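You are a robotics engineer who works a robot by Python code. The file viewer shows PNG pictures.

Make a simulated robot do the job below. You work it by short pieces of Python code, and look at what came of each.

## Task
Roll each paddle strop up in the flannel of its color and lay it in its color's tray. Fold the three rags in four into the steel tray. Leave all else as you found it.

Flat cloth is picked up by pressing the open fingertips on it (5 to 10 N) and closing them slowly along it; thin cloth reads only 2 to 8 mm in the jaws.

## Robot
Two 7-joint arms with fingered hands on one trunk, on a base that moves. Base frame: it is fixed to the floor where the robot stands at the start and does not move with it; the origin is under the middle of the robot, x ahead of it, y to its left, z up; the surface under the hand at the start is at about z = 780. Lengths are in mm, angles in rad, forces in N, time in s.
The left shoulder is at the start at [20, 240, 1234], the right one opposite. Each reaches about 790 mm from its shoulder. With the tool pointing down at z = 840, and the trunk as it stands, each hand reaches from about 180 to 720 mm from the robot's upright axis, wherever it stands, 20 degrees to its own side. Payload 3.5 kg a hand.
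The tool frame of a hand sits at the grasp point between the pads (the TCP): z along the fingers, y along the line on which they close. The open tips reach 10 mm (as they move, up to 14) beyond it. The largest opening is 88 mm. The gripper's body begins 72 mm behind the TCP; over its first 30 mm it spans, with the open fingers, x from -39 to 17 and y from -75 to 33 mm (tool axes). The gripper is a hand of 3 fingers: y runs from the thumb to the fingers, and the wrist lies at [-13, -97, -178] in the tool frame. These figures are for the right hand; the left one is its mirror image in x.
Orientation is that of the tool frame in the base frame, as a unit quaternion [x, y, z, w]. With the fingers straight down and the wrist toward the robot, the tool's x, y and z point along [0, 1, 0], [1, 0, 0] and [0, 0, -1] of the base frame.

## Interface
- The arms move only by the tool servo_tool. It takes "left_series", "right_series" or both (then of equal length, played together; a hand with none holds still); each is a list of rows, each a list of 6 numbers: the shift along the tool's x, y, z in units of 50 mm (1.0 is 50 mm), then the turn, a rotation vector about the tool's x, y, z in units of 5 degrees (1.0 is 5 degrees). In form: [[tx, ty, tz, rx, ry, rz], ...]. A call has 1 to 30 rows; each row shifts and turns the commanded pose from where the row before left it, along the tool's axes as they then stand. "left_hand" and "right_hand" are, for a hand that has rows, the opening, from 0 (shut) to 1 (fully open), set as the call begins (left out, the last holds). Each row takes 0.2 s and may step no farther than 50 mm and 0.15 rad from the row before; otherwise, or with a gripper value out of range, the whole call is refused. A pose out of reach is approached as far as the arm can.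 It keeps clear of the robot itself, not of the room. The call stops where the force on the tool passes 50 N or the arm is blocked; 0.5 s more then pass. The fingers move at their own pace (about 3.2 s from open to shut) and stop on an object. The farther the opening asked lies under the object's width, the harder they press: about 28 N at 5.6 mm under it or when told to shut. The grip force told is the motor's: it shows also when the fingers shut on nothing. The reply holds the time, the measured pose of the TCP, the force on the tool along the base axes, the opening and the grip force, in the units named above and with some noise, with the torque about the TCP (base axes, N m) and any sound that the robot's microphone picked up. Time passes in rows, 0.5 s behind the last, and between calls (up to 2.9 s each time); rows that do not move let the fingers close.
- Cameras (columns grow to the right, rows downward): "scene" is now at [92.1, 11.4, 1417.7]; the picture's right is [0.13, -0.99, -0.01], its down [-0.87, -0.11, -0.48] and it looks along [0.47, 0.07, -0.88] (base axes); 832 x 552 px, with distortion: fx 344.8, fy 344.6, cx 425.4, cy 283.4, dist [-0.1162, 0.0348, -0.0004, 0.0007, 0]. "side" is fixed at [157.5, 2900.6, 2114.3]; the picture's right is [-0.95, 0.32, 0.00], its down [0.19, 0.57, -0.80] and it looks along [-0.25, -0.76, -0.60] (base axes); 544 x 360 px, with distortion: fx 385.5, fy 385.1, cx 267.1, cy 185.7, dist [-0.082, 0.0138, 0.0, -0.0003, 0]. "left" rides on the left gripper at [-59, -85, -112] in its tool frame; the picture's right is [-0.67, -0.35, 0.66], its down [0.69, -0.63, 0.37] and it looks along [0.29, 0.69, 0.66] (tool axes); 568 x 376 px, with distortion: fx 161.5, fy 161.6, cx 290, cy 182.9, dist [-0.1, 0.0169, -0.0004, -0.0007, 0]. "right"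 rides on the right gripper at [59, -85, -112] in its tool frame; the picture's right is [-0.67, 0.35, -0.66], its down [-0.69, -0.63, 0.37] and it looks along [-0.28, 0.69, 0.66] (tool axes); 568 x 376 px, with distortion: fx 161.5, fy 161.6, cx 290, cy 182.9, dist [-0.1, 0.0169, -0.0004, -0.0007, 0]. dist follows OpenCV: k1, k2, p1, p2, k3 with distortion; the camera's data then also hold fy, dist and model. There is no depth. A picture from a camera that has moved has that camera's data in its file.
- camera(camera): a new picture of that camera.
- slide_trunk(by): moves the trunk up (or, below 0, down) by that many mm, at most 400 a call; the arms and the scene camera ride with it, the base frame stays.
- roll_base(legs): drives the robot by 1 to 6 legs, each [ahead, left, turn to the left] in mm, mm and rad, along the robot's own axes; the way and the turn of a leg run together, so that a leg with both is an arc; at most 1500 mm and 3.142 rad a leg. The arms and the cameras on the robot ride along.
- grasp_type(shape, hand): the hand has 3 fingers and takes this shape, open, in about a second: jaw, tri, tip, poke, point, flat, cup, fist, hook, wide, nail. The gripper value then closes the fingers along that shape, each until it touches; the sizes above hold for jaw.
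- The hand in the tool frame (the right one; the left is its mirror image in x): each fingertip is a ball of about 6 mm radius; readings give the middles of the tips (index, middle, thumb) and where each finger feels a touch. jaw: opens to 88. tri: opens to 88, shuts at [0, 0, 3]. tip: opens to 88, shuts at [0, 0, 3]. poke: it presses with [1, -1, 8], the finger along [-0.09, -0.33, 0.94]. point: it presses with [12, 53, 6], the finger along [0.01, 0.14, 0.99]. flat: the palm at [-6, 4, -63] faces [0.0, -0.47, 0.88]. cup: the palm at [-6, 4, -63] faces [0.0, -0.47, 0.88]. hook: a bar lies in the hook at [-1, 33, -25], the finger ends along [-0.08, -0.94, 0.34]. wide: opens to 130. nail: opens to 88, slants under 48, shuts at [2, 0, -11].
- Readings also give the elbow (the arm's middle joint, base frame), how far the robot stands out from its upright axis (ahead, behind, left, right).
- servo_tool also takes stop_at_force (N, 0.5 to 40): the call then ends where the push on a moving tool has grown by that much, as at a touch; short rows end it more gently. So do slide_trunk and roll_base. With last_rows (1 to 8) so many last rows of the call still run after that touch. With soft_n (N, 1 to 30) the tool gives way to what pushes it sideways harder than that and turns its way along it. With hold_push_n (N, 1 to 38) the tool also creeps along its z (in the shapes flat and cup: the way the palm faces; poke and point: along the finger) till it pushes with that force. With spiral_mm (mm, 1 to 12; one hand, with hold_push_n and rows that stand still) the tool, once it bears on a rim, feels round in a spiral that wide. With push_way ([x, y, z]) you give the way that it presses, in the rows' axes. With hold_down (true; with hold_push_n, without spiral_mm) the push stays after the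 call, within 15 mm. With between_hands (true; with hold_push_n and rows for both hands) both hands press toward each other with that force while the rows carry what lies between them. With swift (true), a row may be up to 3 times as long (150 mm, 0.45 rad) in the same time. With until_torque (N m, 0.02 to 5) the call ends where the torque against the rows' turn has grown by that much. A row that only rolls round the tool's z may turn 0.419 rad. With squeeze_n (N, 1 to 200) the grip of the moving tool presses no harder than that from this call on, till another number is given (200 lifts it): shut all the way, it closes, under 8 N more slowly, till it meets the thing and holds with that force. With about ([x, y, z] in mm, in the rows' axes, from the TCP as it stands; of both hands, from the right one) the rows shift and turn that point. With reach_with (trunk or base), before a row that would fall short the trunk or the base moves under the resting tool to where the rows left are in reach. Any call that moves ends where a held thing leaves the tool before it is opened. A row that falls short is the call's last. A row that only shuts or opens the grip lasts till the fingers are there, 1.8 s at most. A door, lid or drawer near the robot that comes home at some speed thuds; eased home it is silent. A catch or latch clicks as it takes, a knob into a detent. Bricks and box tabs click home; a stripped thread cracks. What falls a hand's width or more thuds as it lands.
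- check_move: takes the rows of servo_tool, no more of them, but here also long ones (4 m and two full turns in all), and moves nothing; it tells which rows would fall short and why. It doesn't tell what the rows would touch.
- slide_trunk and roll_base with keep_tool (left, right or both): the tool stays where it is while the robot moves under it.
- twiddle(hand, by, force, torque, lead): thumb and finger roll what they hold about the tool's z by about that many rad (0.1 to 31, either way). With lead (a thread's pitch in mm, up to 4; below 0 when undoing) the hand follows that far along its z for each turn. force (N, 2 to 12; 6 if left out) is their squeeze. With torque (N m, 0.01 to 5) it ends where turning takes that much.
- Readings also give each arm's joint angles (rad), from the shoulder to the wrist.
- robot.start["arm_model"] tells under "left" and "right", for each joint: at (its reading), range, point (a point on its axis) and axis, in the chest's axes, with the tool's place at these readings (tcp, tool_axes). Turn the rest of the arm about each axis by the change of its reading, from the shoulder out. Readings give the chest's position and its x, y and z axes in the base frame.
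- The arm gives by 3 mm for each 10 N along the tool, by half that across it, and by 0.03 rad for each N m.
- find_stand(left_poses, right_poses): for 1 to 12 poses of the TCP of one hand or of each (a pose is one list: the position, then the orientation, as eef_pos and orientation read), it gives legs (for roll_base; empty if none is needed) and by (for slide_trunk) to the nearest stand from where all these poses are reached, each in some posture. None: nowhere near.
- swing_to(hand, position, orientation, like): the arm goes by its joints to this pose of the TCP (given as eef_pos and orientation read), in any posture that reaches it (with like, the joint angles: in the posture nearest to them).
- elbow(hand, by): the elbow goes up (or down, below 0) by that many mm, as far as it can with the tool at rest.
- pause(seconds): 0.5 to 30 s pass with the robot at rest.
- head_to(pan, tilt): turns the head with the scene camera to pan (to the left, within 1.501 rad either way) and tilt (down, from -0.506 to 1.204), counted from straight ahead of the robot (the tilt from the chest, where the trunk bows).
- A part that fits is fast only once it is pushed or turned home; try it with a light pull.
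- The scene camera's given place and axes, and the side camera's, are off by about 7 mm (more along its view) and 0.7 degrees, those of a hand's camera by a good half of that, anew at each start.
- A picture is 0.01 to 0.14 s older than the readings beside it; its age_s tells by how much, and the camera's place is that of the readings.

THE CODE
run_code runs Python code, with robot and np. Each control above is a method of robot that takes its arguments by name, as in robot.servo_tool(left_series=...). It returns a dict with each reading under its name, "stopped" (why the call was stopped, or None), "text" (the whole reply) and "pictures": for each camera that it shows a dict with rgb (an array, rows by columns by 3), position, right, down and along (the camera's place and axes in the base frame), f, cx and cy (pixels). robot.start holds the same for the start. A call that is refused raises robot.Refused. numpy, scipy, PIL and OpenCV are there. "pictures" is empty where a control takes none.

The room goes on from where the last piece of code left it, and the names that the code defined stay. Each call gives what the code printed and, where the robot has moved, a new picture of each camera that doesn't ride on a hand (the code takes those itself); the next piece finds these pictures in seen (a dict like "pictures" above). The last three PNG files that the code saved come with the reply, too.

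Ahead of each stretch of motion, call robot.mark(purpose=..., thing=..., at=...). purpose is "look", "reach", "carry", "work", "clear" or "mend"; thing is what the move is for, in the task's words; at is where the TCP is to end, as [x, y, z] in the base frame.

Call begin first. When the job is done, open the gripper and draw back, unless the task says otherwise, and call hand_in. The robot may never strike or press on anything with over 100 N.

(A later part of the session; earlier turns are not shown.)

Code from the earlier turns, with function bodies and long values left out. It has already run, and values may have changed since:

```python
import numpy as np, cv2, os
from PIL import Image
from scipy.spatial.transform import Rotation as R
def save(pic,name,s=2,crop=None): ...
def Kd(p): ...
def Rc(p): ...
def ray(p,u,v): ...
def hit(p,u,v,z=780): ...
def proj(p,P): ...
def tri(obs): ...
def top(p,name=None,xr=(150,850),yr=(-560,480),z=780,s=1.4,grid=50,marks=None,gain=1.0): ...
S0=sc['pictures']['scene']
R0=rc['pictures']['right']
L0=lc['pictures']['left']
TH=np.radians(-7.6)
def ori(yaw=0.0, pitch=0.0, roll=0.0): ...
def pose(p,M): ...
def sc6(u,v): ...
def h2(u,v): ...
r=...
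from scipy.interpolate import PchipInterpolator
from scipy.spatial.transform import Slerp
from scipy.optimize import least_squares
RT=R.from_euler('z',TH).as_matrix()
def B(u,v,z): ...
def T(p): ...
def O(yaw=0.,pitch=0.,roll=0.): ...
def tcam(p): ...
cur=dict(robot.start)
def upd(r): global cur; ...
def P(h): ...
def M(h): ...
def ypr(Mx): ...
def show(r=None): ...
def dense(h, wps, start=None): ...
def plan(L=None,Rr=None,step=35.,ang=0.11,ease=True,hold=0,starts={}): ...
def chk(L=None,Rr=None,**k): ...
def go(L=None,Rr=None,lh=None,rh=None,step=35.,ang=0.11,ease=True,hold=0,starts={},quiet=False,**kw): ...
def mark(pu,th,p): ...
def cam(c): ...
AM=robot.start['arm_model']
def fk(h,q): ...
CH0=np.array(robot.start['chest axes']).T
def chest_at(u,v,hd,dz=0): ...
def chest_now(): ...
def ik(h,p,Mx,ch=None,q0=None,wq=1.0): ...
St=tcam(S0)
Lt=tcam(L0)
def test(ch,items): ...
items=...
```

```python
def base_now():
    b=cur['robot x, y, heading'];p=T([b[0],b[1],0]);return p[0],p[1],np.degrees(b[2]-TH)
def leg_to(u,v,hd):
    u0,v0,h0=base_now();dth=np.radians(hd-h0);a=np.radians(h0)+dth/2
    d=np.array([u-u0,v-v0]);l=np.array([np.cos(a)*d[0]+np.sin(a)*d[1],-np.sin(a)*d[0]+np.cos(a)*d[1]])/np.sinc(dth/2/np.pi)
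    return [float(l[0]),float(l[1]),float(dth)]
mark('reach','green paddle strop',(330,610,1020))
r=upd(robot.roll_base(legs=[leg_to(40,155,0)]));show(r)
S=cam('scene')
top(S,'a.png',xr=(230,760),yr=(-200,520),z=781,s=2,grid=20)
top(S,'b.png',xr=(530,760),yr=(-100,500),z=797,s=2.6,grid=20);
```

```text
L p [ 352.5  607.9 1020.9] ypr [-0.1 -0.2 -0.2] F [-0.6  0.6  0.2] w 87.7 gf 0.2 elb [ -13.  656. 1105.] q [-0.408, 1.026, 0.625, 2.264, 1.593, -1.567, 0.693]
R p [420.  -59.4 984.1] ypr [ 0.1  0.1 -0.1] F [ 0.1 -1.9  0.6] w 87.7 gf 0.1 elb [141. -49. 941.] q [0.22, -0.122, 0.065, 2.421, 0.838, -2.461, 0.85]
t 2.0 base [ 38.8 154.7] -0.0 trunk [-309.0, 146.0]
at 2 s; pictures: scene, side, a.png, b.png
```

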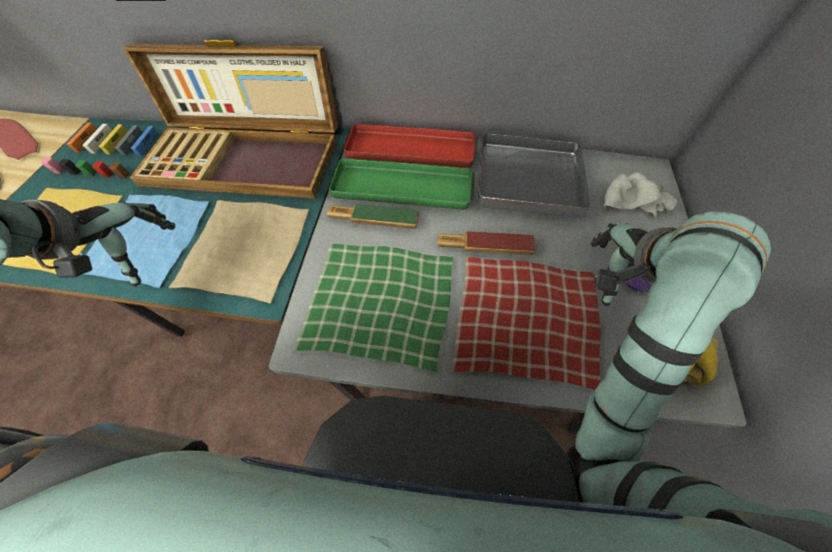

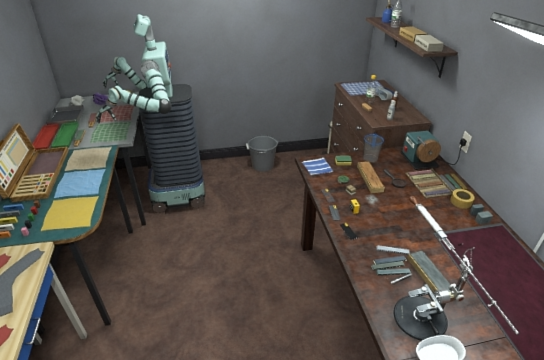

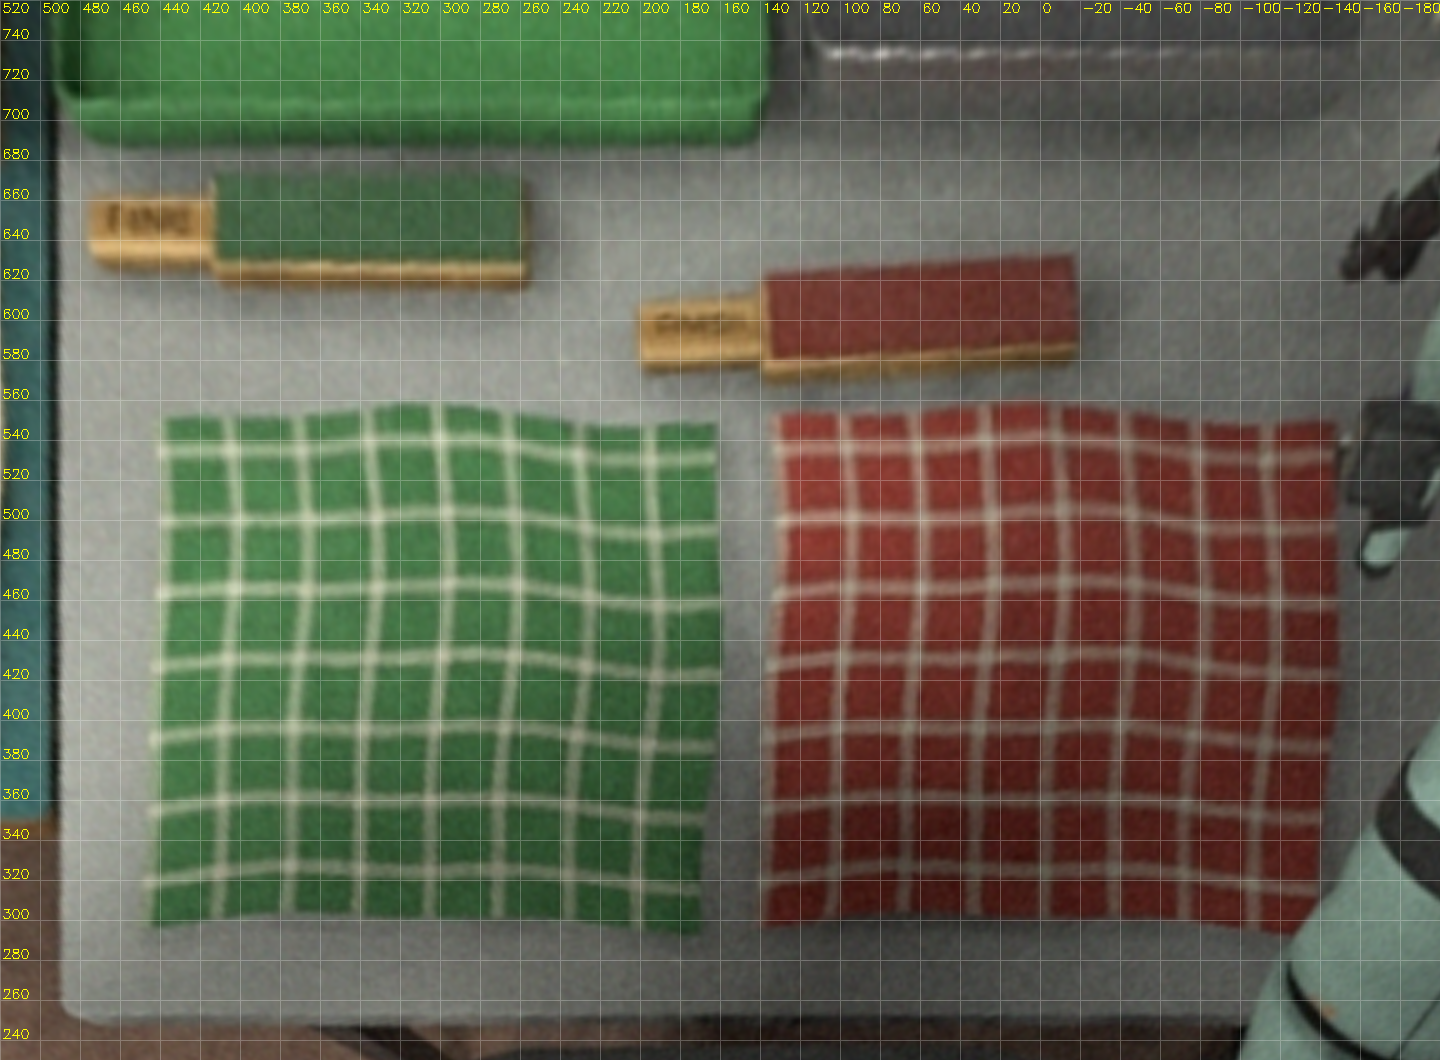

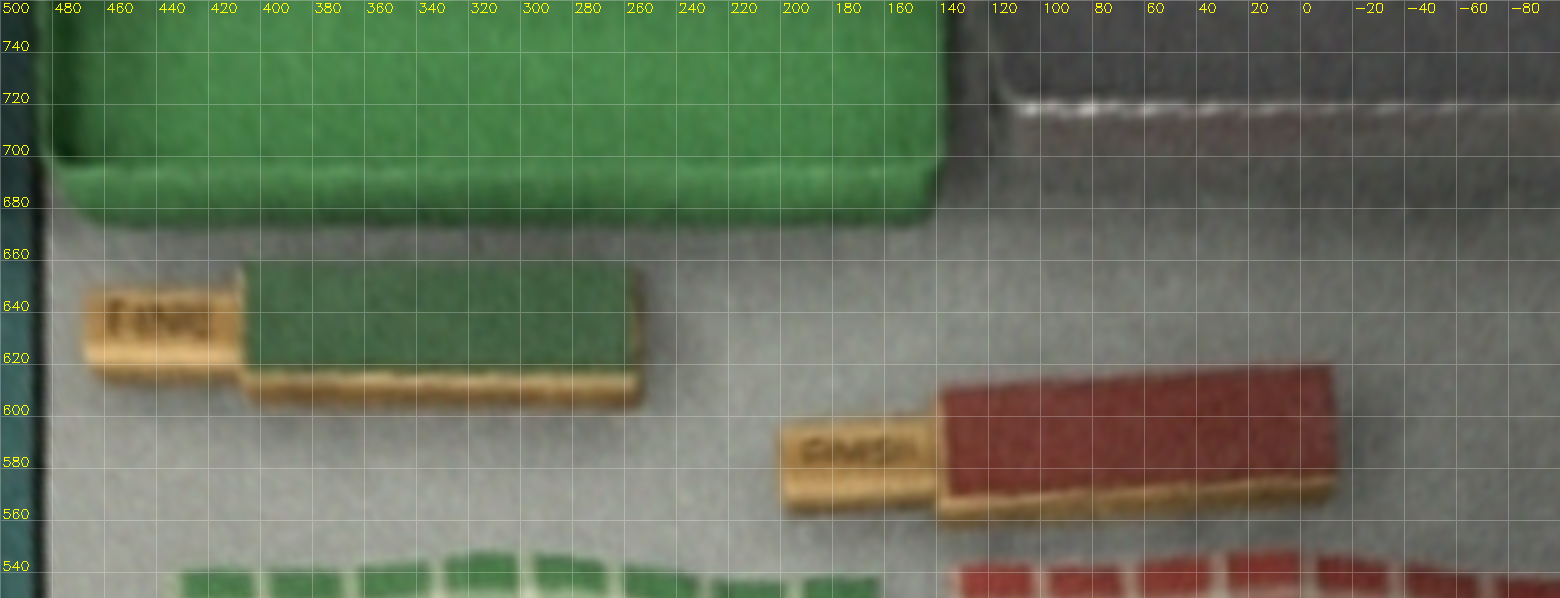

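```python
Lw=[((560,400,900),O(0,0)),((637,350,845),O(0,0))]
Rw=[((540,45,890),O(3.8,0)),((593,81,845),O(3.8,0))]
print(chk(Lw+[((637,350,795),None)],Rw+[((593,81,795),None)]))
mark('reach','green and red paddle strops',(637,350,845))
r=go(Lw,Rw,lh=0.68,rh=0.68)
print(r['text'])
Lc=cam('left');Rc_=cam('right');S=cam('scene')
a=top(Lc,None,xr=(540,720),yr=(-40,500),z=797,s=2.6,grid=20)
b=top(Rc_,None,xr=(540,720),yr=(-40,500),z=797,s=2.6,grid=20)
Image.fromarray(np.vstack([a,b])).save('a.png')
save(np.hstack([Lc['rgb'],Rc_['rgb']]),'b.png',1.5)
```

```text
every row is in reach
left fingertips at the last pose, as now bent (base frame): [[725.0, 250.0, 795.0], [728.0, 264.0, 794.0], [627.0, 268.0, 796.0]]
right fingertips at the last pose, as now bent (base frame): [[646.0, 3.0, 794.0], [646.0, -11.0, 793.0], [547.0, 5.0, 795.0]]
L p [636.5 348.6 847.1] ypr [-0.1  0.2  0. ] F [-1.2  0.2 -0.1] w 60.5 gf 0.2 elb [ 277.  485. 1029.] q [0.693, 0.454, -0.522, 1.286, 0.705, -1.276, 0.939]
R p [591.9  80.  845.9] ypr [3.8 0.1 0.2] F [ 0.6 -1.2  0.1] w 62.1 gf 0.1 elb [ 267. -115. 1001.] q [0.658, 0.222, -0.574, 1.391, 0.541, -1.449, 1.093]
t 6.0 base [ 38.7 154.5] -0.0 trunk [-309.0, 146.0]
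t: 6.0
left_eef_pos: [677.0, 261.4, 847.1]
left_orientation: [0.753, 0.658, 0.001, 0.001]
left_ft_force: [-1.2, 0.4, -0.1]
left_moment: [-0.15, -0.26, -0.09]
left_grip_width: 60.5
left_grip_force: 0.2
left_shape: jaw
left_fingertips: [[-5.2, 35.0, 3.6], [9.6, 35.6, 3.6], [0.0, -35.3, 2.4]]
left_joint angles: [0.693, 0.454, -0.522, 1.286, 0.705, -1.276, 0.939]
left_elbow: [339.0, 444.0, 1029.0]
right_eef_pos: [597.3, 1.0, 845.9]
right_orientation: [0.73, 0.683, 0.002, -0.001]
right_ft_force: [0.4, -1.3, 0.1]
right_moment: [0.06, -0.17, 0.18]
right_grip_width: 62.1
right_grip_force: 0.1
right_shape: jaw
right_fingertips: [[5.6, 35.6, 3.6], [-9.2, 36.2, 2.9], [-0.1, -37.3, 3.8]]
right_joint angles: [0.658, 0.222, -0.574, 1.391, 0.541, -1.449, 1.093]
right_elbow: [249.0, -149.0, 1001.0]
left joints allow a turn about the tool's z of: [1.222, -1.396]
right joints allow a turn about the tool's z of: [1.396, -1.745]
trunk travel left (down, up): [-309.0, 146.0]
robot x, y, heading: [58.8, 148.0, -0.133]
stands out: [660.0, 260.0, 410.0, 340.0]
chest position: [48.8, 147.6, 1233.6]
chest axes: [[0.9894, -0.1321, -0.0605], [0.1323, 0.9912, -0.0005], [0.06, -0.0075, 0.9982]]
head pan, tilt: [0.131, 1.012]
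at 6 s; pictures: scene, side, a.png, b.png
```

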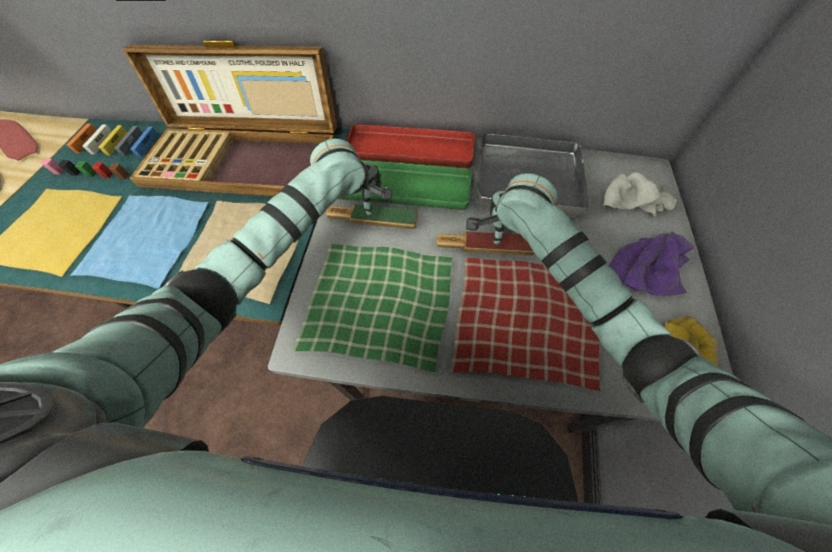

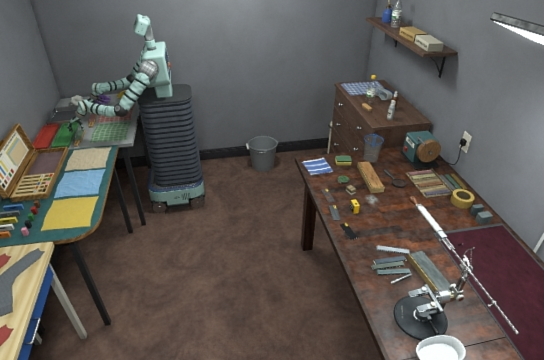

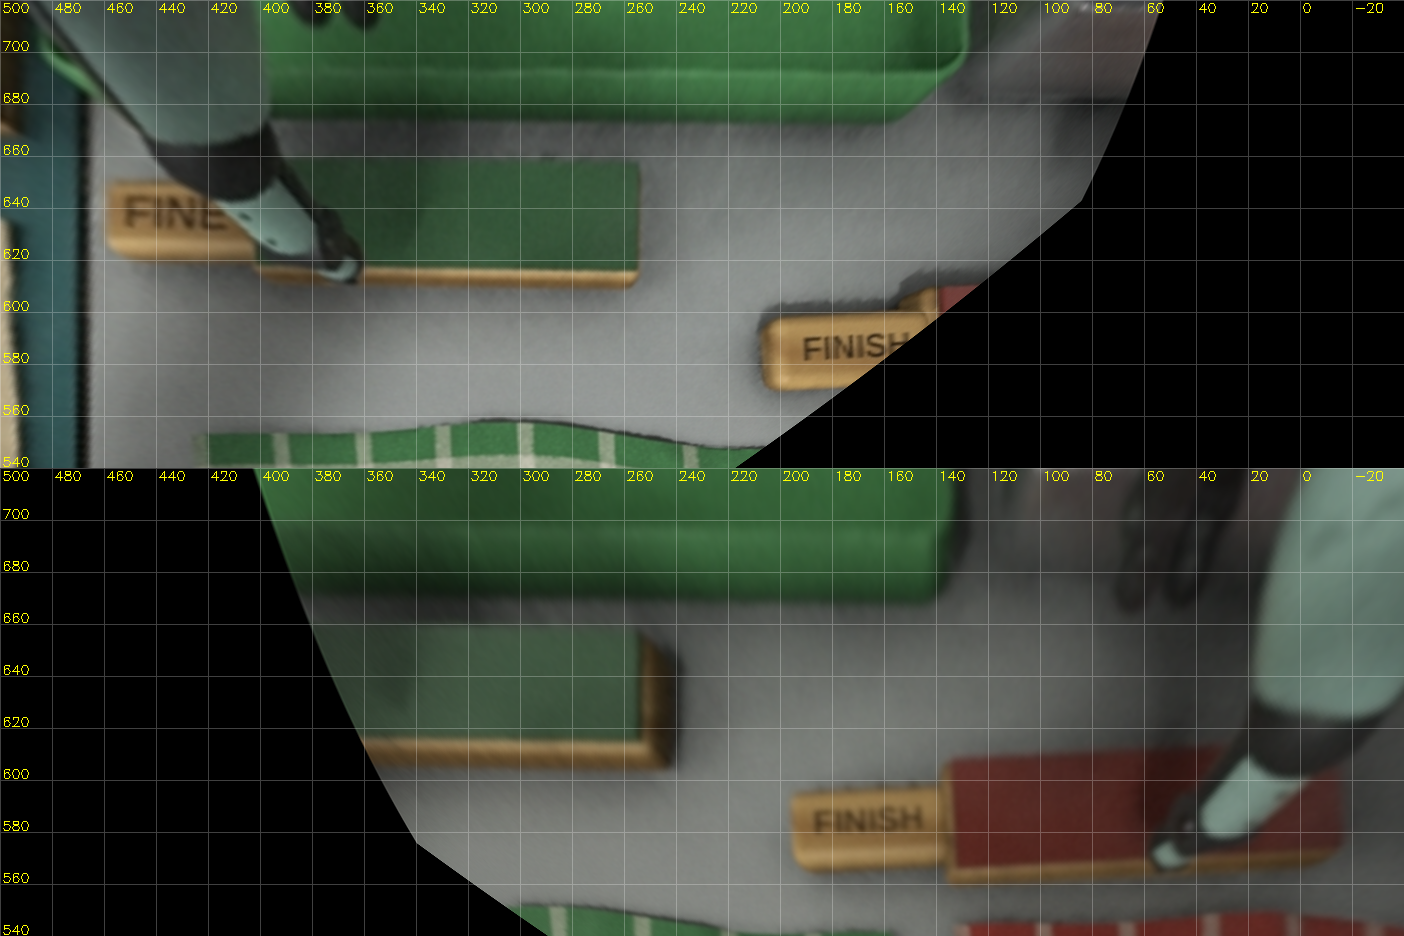

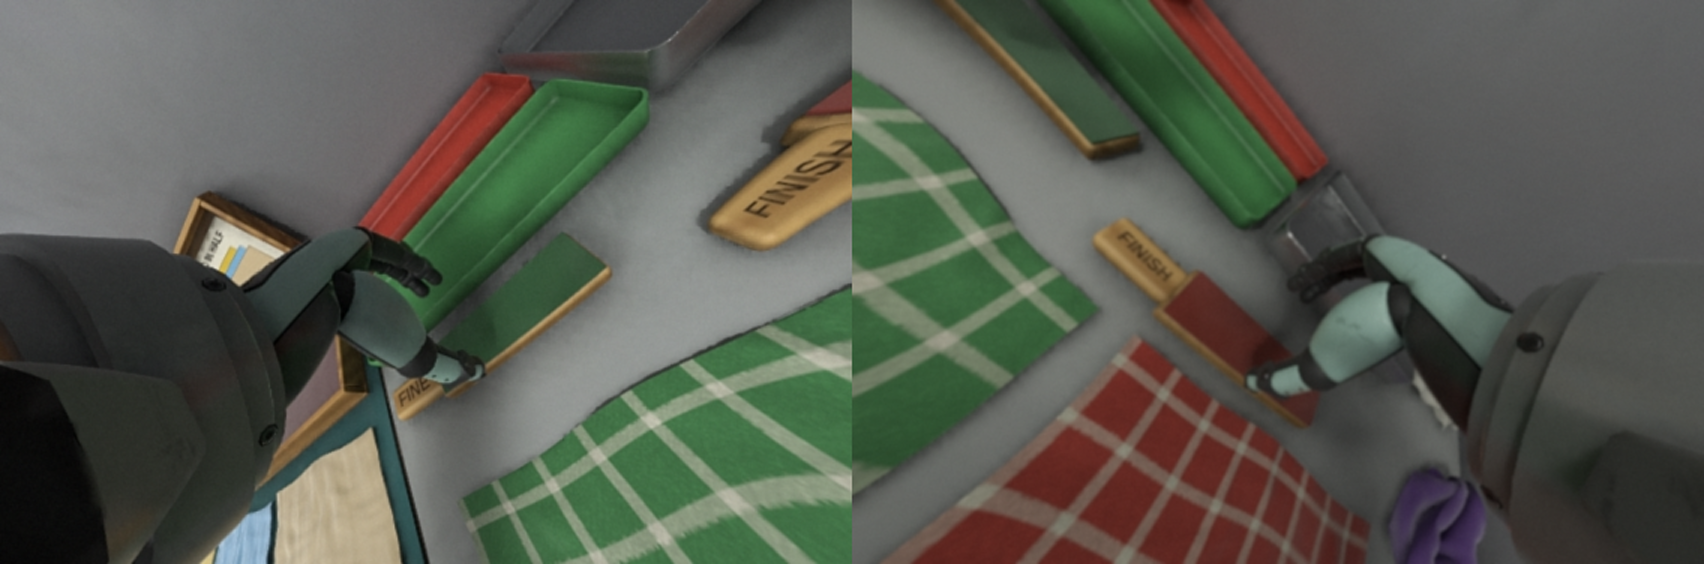

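```python
mark('reach','green and red paddle strops',(637,350,793))
r=go([((637.5,349,792.5),O(0,0))],[((591,81,792.5),O(3.8,0))],step=20)
Z=[[0.]*6]
r=upd(robot.servo_tool(left_series=Z,right_series=Z,left_hand=0.,right_hand=0.,squeeze_n=15));show(r);print(r['text'])
Lc=cam('left');Rc_=cam('right')
save(np.hstack([Lc['rgb'],Rc_['rgb']]),'b.png',1.5)
```

```text
L p [637.9 348.7 803.9] ypr [0.1 2.6 0.3] F [-7.4  1.9 24.7] w 60.2 gf 0.1 elb [ 274.  473. 1020.] q [0.679, 0.41, -0.565, 1.136, 0.571, -1.056, 0.897]
R p [590.6  81.  793.6] ypr [ 3.8  0.2 -0.3] F [-2.2 -2.1  0.8] w 62.1 gf 0.0 elb [ 265. -105.  999.] q [0.658, 0.194, -0.635, 1.201, 0.436, -1.236, 1.065]
t 7.9 base [ 38.7 154.5] -0.0 trunk [-309.0, 146.0]
L p [638.9 348.3 796.9] ypr [-0.1  0.4 -0.1] F [ 0.7 -0.3  8.9] w 41.3 gf 14.9 elb [ 277.  470. 1022.] q [0.691, 0.403, -0.565, 1.105, 0.611, -1.068, 0.874]
R p [591.   81.1 792.7] ypr [ 3.8  0.  -0.2] F [-0.9 -2.1  1. ] w 40.0 gf 14.7 elb [ 262. -107.  997.] q [0.649, 0.195, -0.634, 1.22, 0.436, -1.246, 1.07]
t 10.4 base [ 38.7 154.5] -0.0 trunk [-309.0, 146.0]
t: 10.4
left_eef_pos: [679.3, 260.7, 796.9]
left_orientation: [0.753, 0.658, 0.002, 0.003]
left_ft_force: [0.7, -0.4, 8.9]
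left_mean force: [-2.33, 0.57, 18.53]
left_moment: [-0.26, -0.2, -0.01]
left_grip_width: 41.3
left_grip_force: 14.9
left_shape: jaw
left_fingertips: [[-4.6, 26.1, 3.2], [9.7, 27.5, 3.0], [0.4, -28.0, 2.1]]
left_touch: [[-4.6, 22.9, 3.1], [10.3, 23.4, 3.0], [0.4, -23.7, 2.2]]
left_joint angles: [0.691, 0.403, -0.565, 1.105, 0.611, -1.068, 0.874]
left_elbow: [337.0, 429.0, 1022.0]
right_eef_pos: [596.5, 2.2, 792.7]
right_orientation: [0.73, 0.683, -0.001, 0.001]
right_ft_force: [-1.2, -2.0, 1.0]
right_mean force: [-2.11, -1.36, 0.87]
right_moment: [0.25, -0.17, 0.26]
right_grip_width: 40.0
right_grip_force: 14.7
right_shape: jaw
right_fingertips: [[4.8, 24.5, 3.0], [-8.5, 24.8, 2.8], [0.7, -28.7, 3.1]]
right_touch: [[5.9, 20.6, 2.6], [-9.6, 21.6, 2.8], [-0.4, -26.1, 2.9]]
right_joint angles: [0.649, 0.195, -0.634, 1.22, 0.436, -1.246, 1.07]
right_elbow: [246.0, -141.0, 997.0]
left joints allow a turn about the tool's z of: [1.047, -1.222]
right joints allow a turn about the tool's z of: [1.222, -1.396]
trunk travel left (down, up): [-309.0, 146.0]
robot x, y, heading: [58.8, 148.0, -0.133]
stands out: [660.0, 260.0, 400.0, 330.0]
chest position: [47.3, 147.1, 1233.6]
chest axes: [[0.9895, -0.1321, -0.0593], [0.1323, 0.9912, 0.0002], [0.0587, -0.008, 0.9982]]
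head pan, tilt: [0.131, 1.012]
at 10 s; pictures: scene, side, b.png
```

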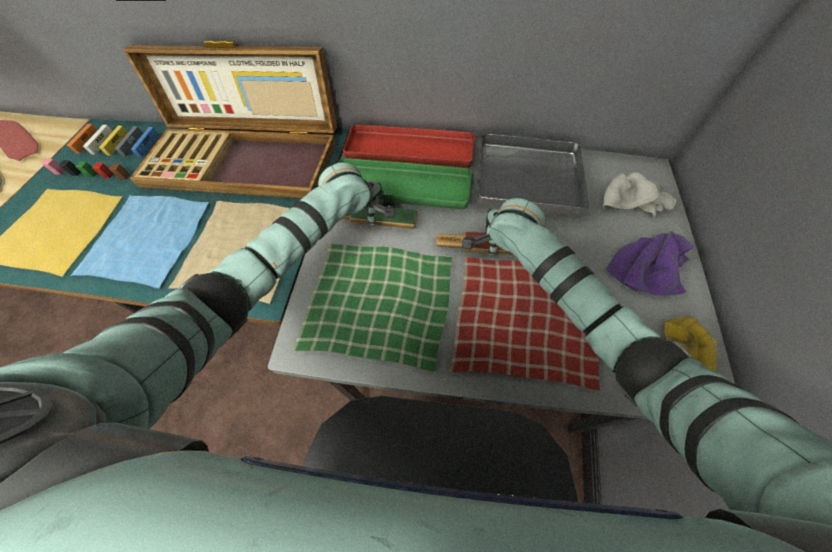

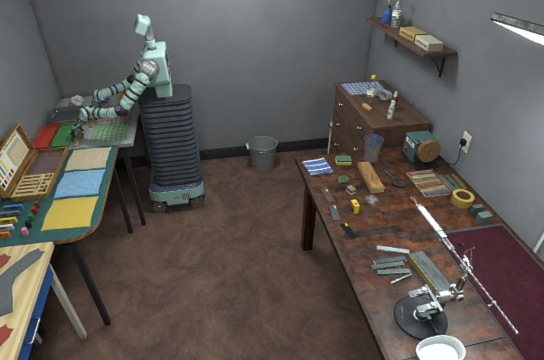

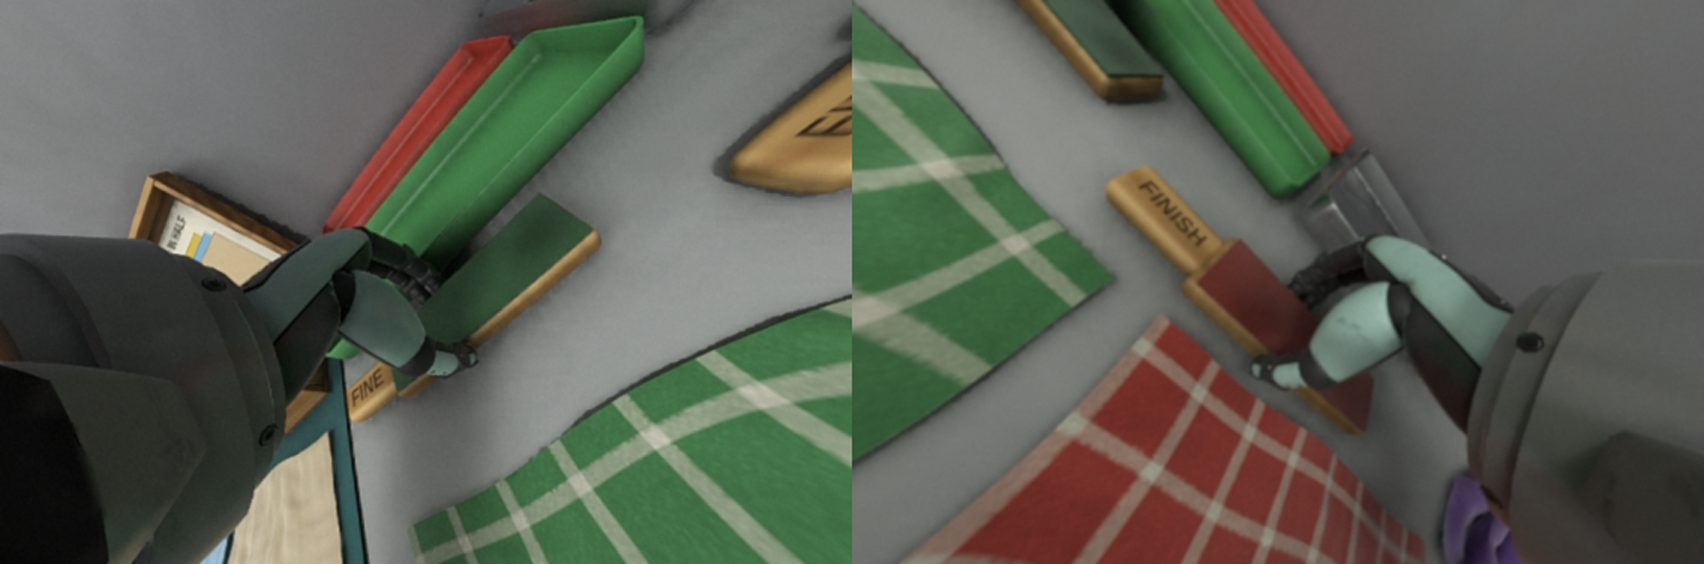

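```python
mark('carry','green and red paddle strops',(452,292,799))
st={'left':(np.array([637.5,349,792.5]),O(0,0))}
r=go([((632,348,822),O(0,0)),((545,320,840),None),((454,292,822),None),((452,292,808),None)],
     [((588,79,820),O(3.8,0)),((520,32,838),O(2,0)),((454,-16,818),O(0,0)),((452,-16,804),None)],starts=st,step=28)
Lc=cam('left');Rc_=cam('right');S=cam('scene')
save(np.hstack([Lc['rgb'],Rc_['rgb']]),'b.png',1.5)
a=top(Lc,None,xr=(380,580),yr=(-160,480),z=808,s=2.2,grid=20)
b=top(Rc_,None,xr=(380,580),yr=(-160,480),z=808,s=2.2,grid=20)
Image.fromarray(np.vstack([a,b])).save('a.png')
```

```text
L p [452.3 291.2 808.4] ypr [0.1 0.2 0. ] F [-0.9  0.2 -0.6] w 40.6 gf 14.9 elb [143. 496. 958.] q [0.22, 0.422, -0.63, 1.916, 0.438, -1.55, 1.255]
R p [452.5 -16.5 804.1] ypr [ 0.1  0.1 -0.1] F [-1.4 -2.   0.9] w 39.7 gf 15.4 elb [ 128. -206.  960.] q [0.173, 0.463, -0.564, 1.927, 0.457, -1.485, 1.171]
t 13.0 base [ 38.7 154.5] -0.0 trunk [-309.0, 146.0]
at 13 s; pictures: scene, side, b.png, a.png
```

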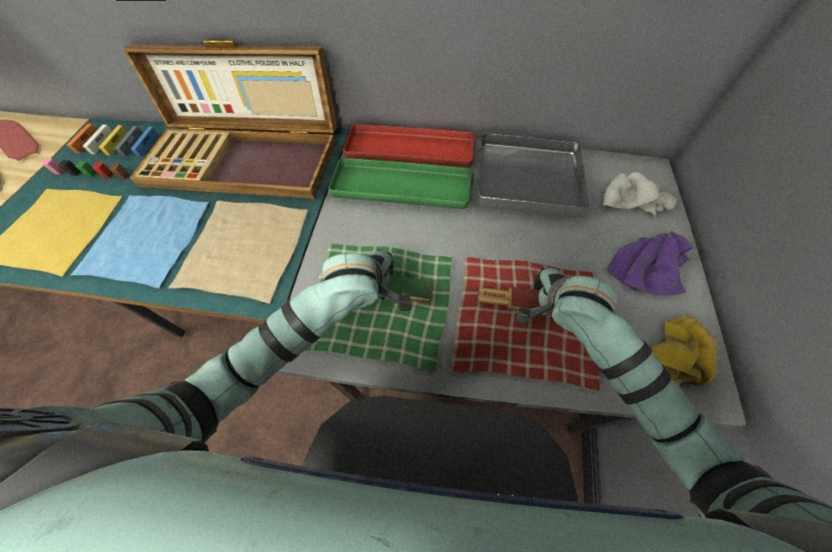

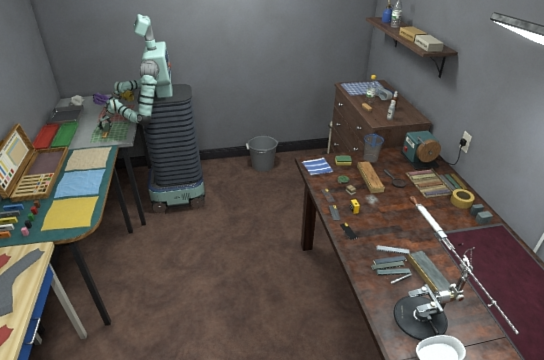

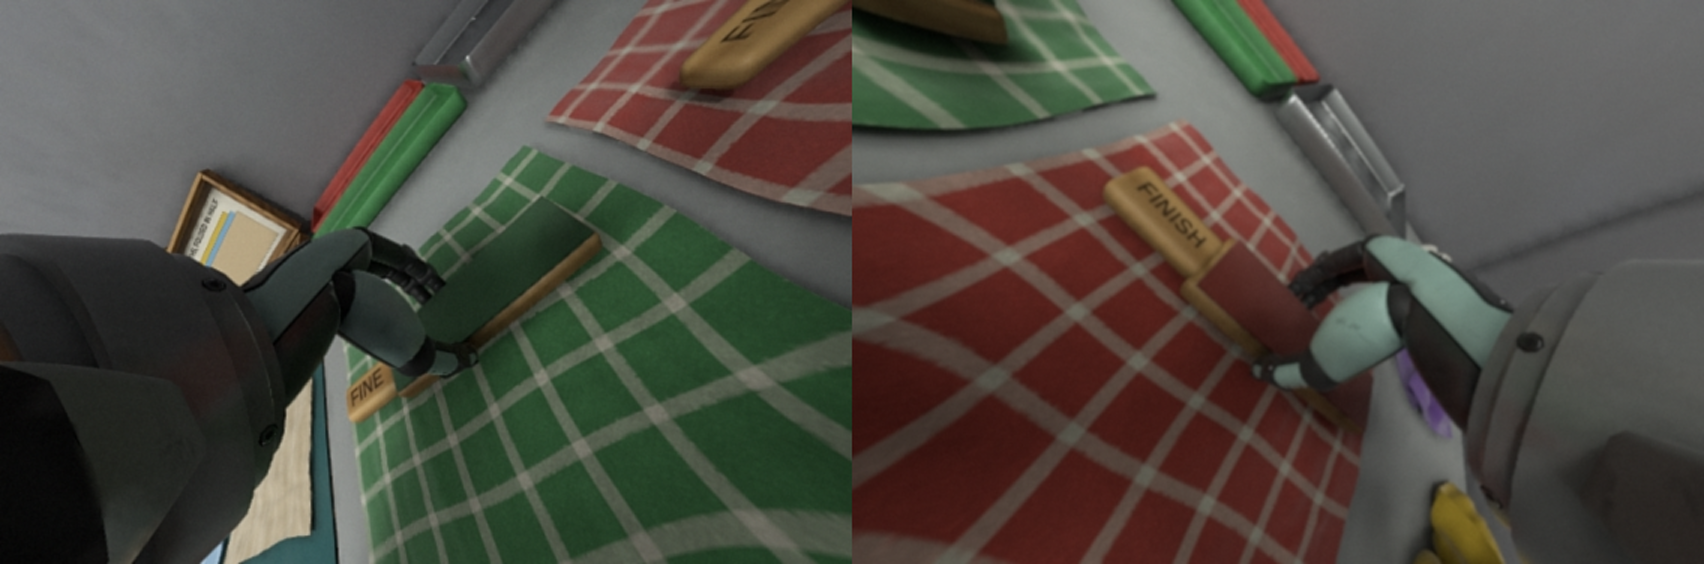

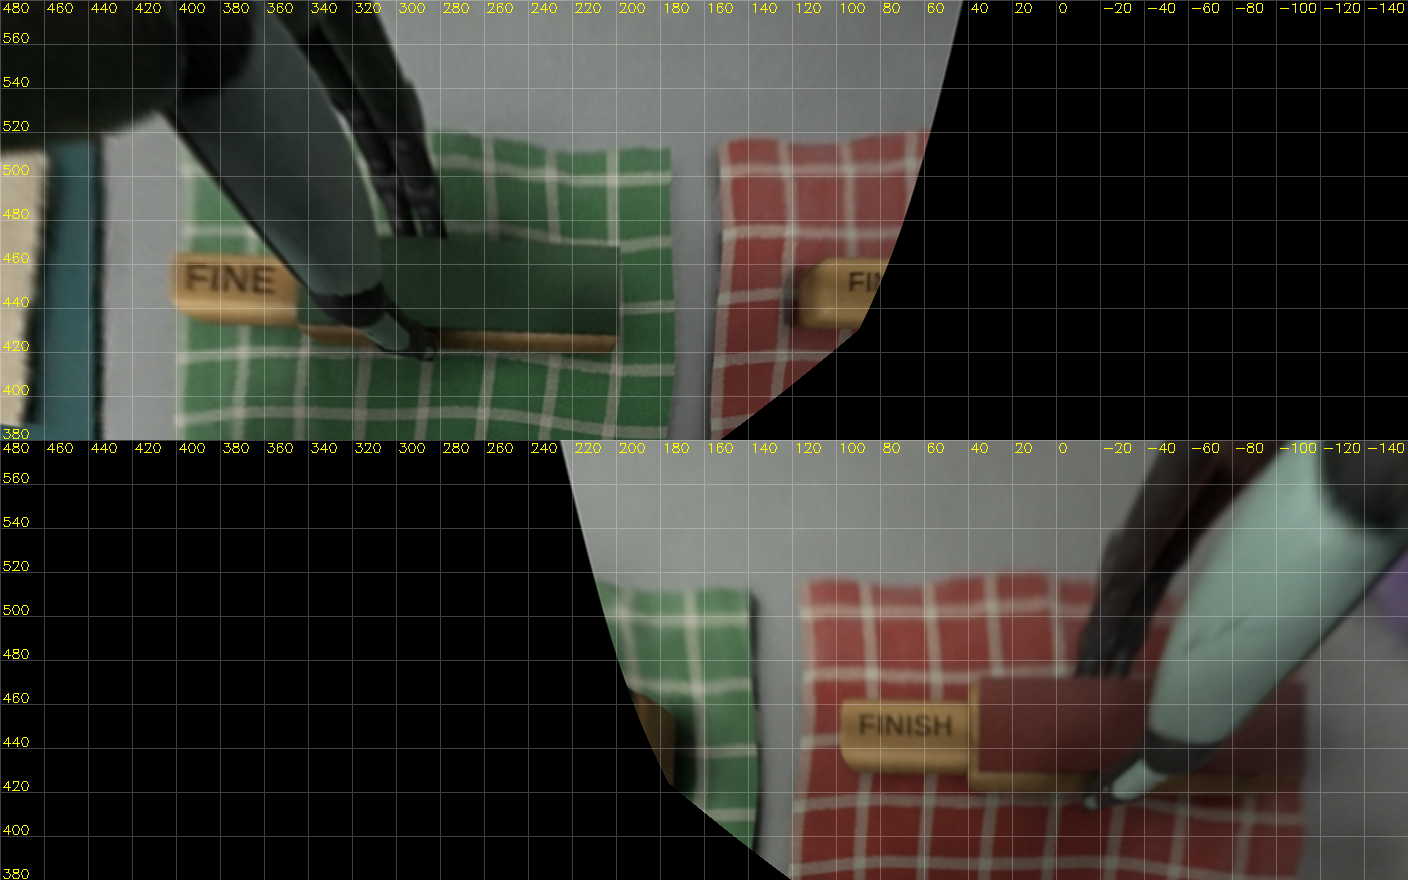

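```python
mark('carry','green and red paddle strops',(439,296,799))
r=go([((440,295,805),O(1,0)),((439,296,798.5),None)],[((440,-13,801),O(0,0)),((439,-12,794.5),None)],step=8)
mark('clear','green and red paddle strops',(439,296,799))
r=upd(robot.servo_tool(left_series=Z,right_series=Z,left_hand=0.6,right_hand=0.6));show(r)
Lc=cam('left');Rc_=cam('right');S=cam('scene')
save(np.hstack([Lc['rgb'],Rc_['rgb']]),'b.png',1.5)
a=top(Lc,None,xr=(380,580),yr=(-160,480),z=799,s=2.2,grid=20)
b=top(Rc_,None,xr=(380,580),yr=(-160,480),z=799,s=2.2,grid=20)
Image.fromarray(np.vstack([a,b])).save('a.png')
save(S,'c.png',8,(585,160,745,400))
```

```text
L p [438.9 296.9 798.8] ypr [ 0.8  0.  -0.2] F [-0.  -1.3  1.8] w 40.6 gf 14.7 elb [128. 501. 956.] q [0.175, 0.435, -0.637, 1.934, 0.403, -1.525, 1.267]
R p [439.1 -11.5 794.6] ypr [ 0.2  0.1 -0.1] F [-0.9 -1.6  0.3] w 40.0 gf 14.9 elb [ 117. -204.  957.] q [0.138, 0.454, -0.586, 1.936, 0.41, -1.466, 1.182]
t 14.7 base [ 38.7 154.5] -0.0 trunk [-309.0, 146.0]
L p [438.6 296.7 798.3] ypr [ 0.8 -0.2 -0. ] F [-0.2 -0.7  1. ] w 53.1 gf 0.0 elb [128. 500. 956.] q [0.175, 0.433, -0.639, 1.932, 0.401, -1.527, 1.267]
R p [438.9 -11.6 794.3] ypr [ 0.2  0.1 -0.1] F [-0.7 -2.3  1.5] w 52.8 gf 0.1 elb [ 117. -204.  957.] q [0.138, 0.456, -0.586, 1.936, 0.41, -1.464, 1.182]
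t 16.2 base [ 38.7 154.5] -0.0 trunk [-309.0, 146.0]
at 16 s; pictures: scene, side, b.png, a.png, c.png
```

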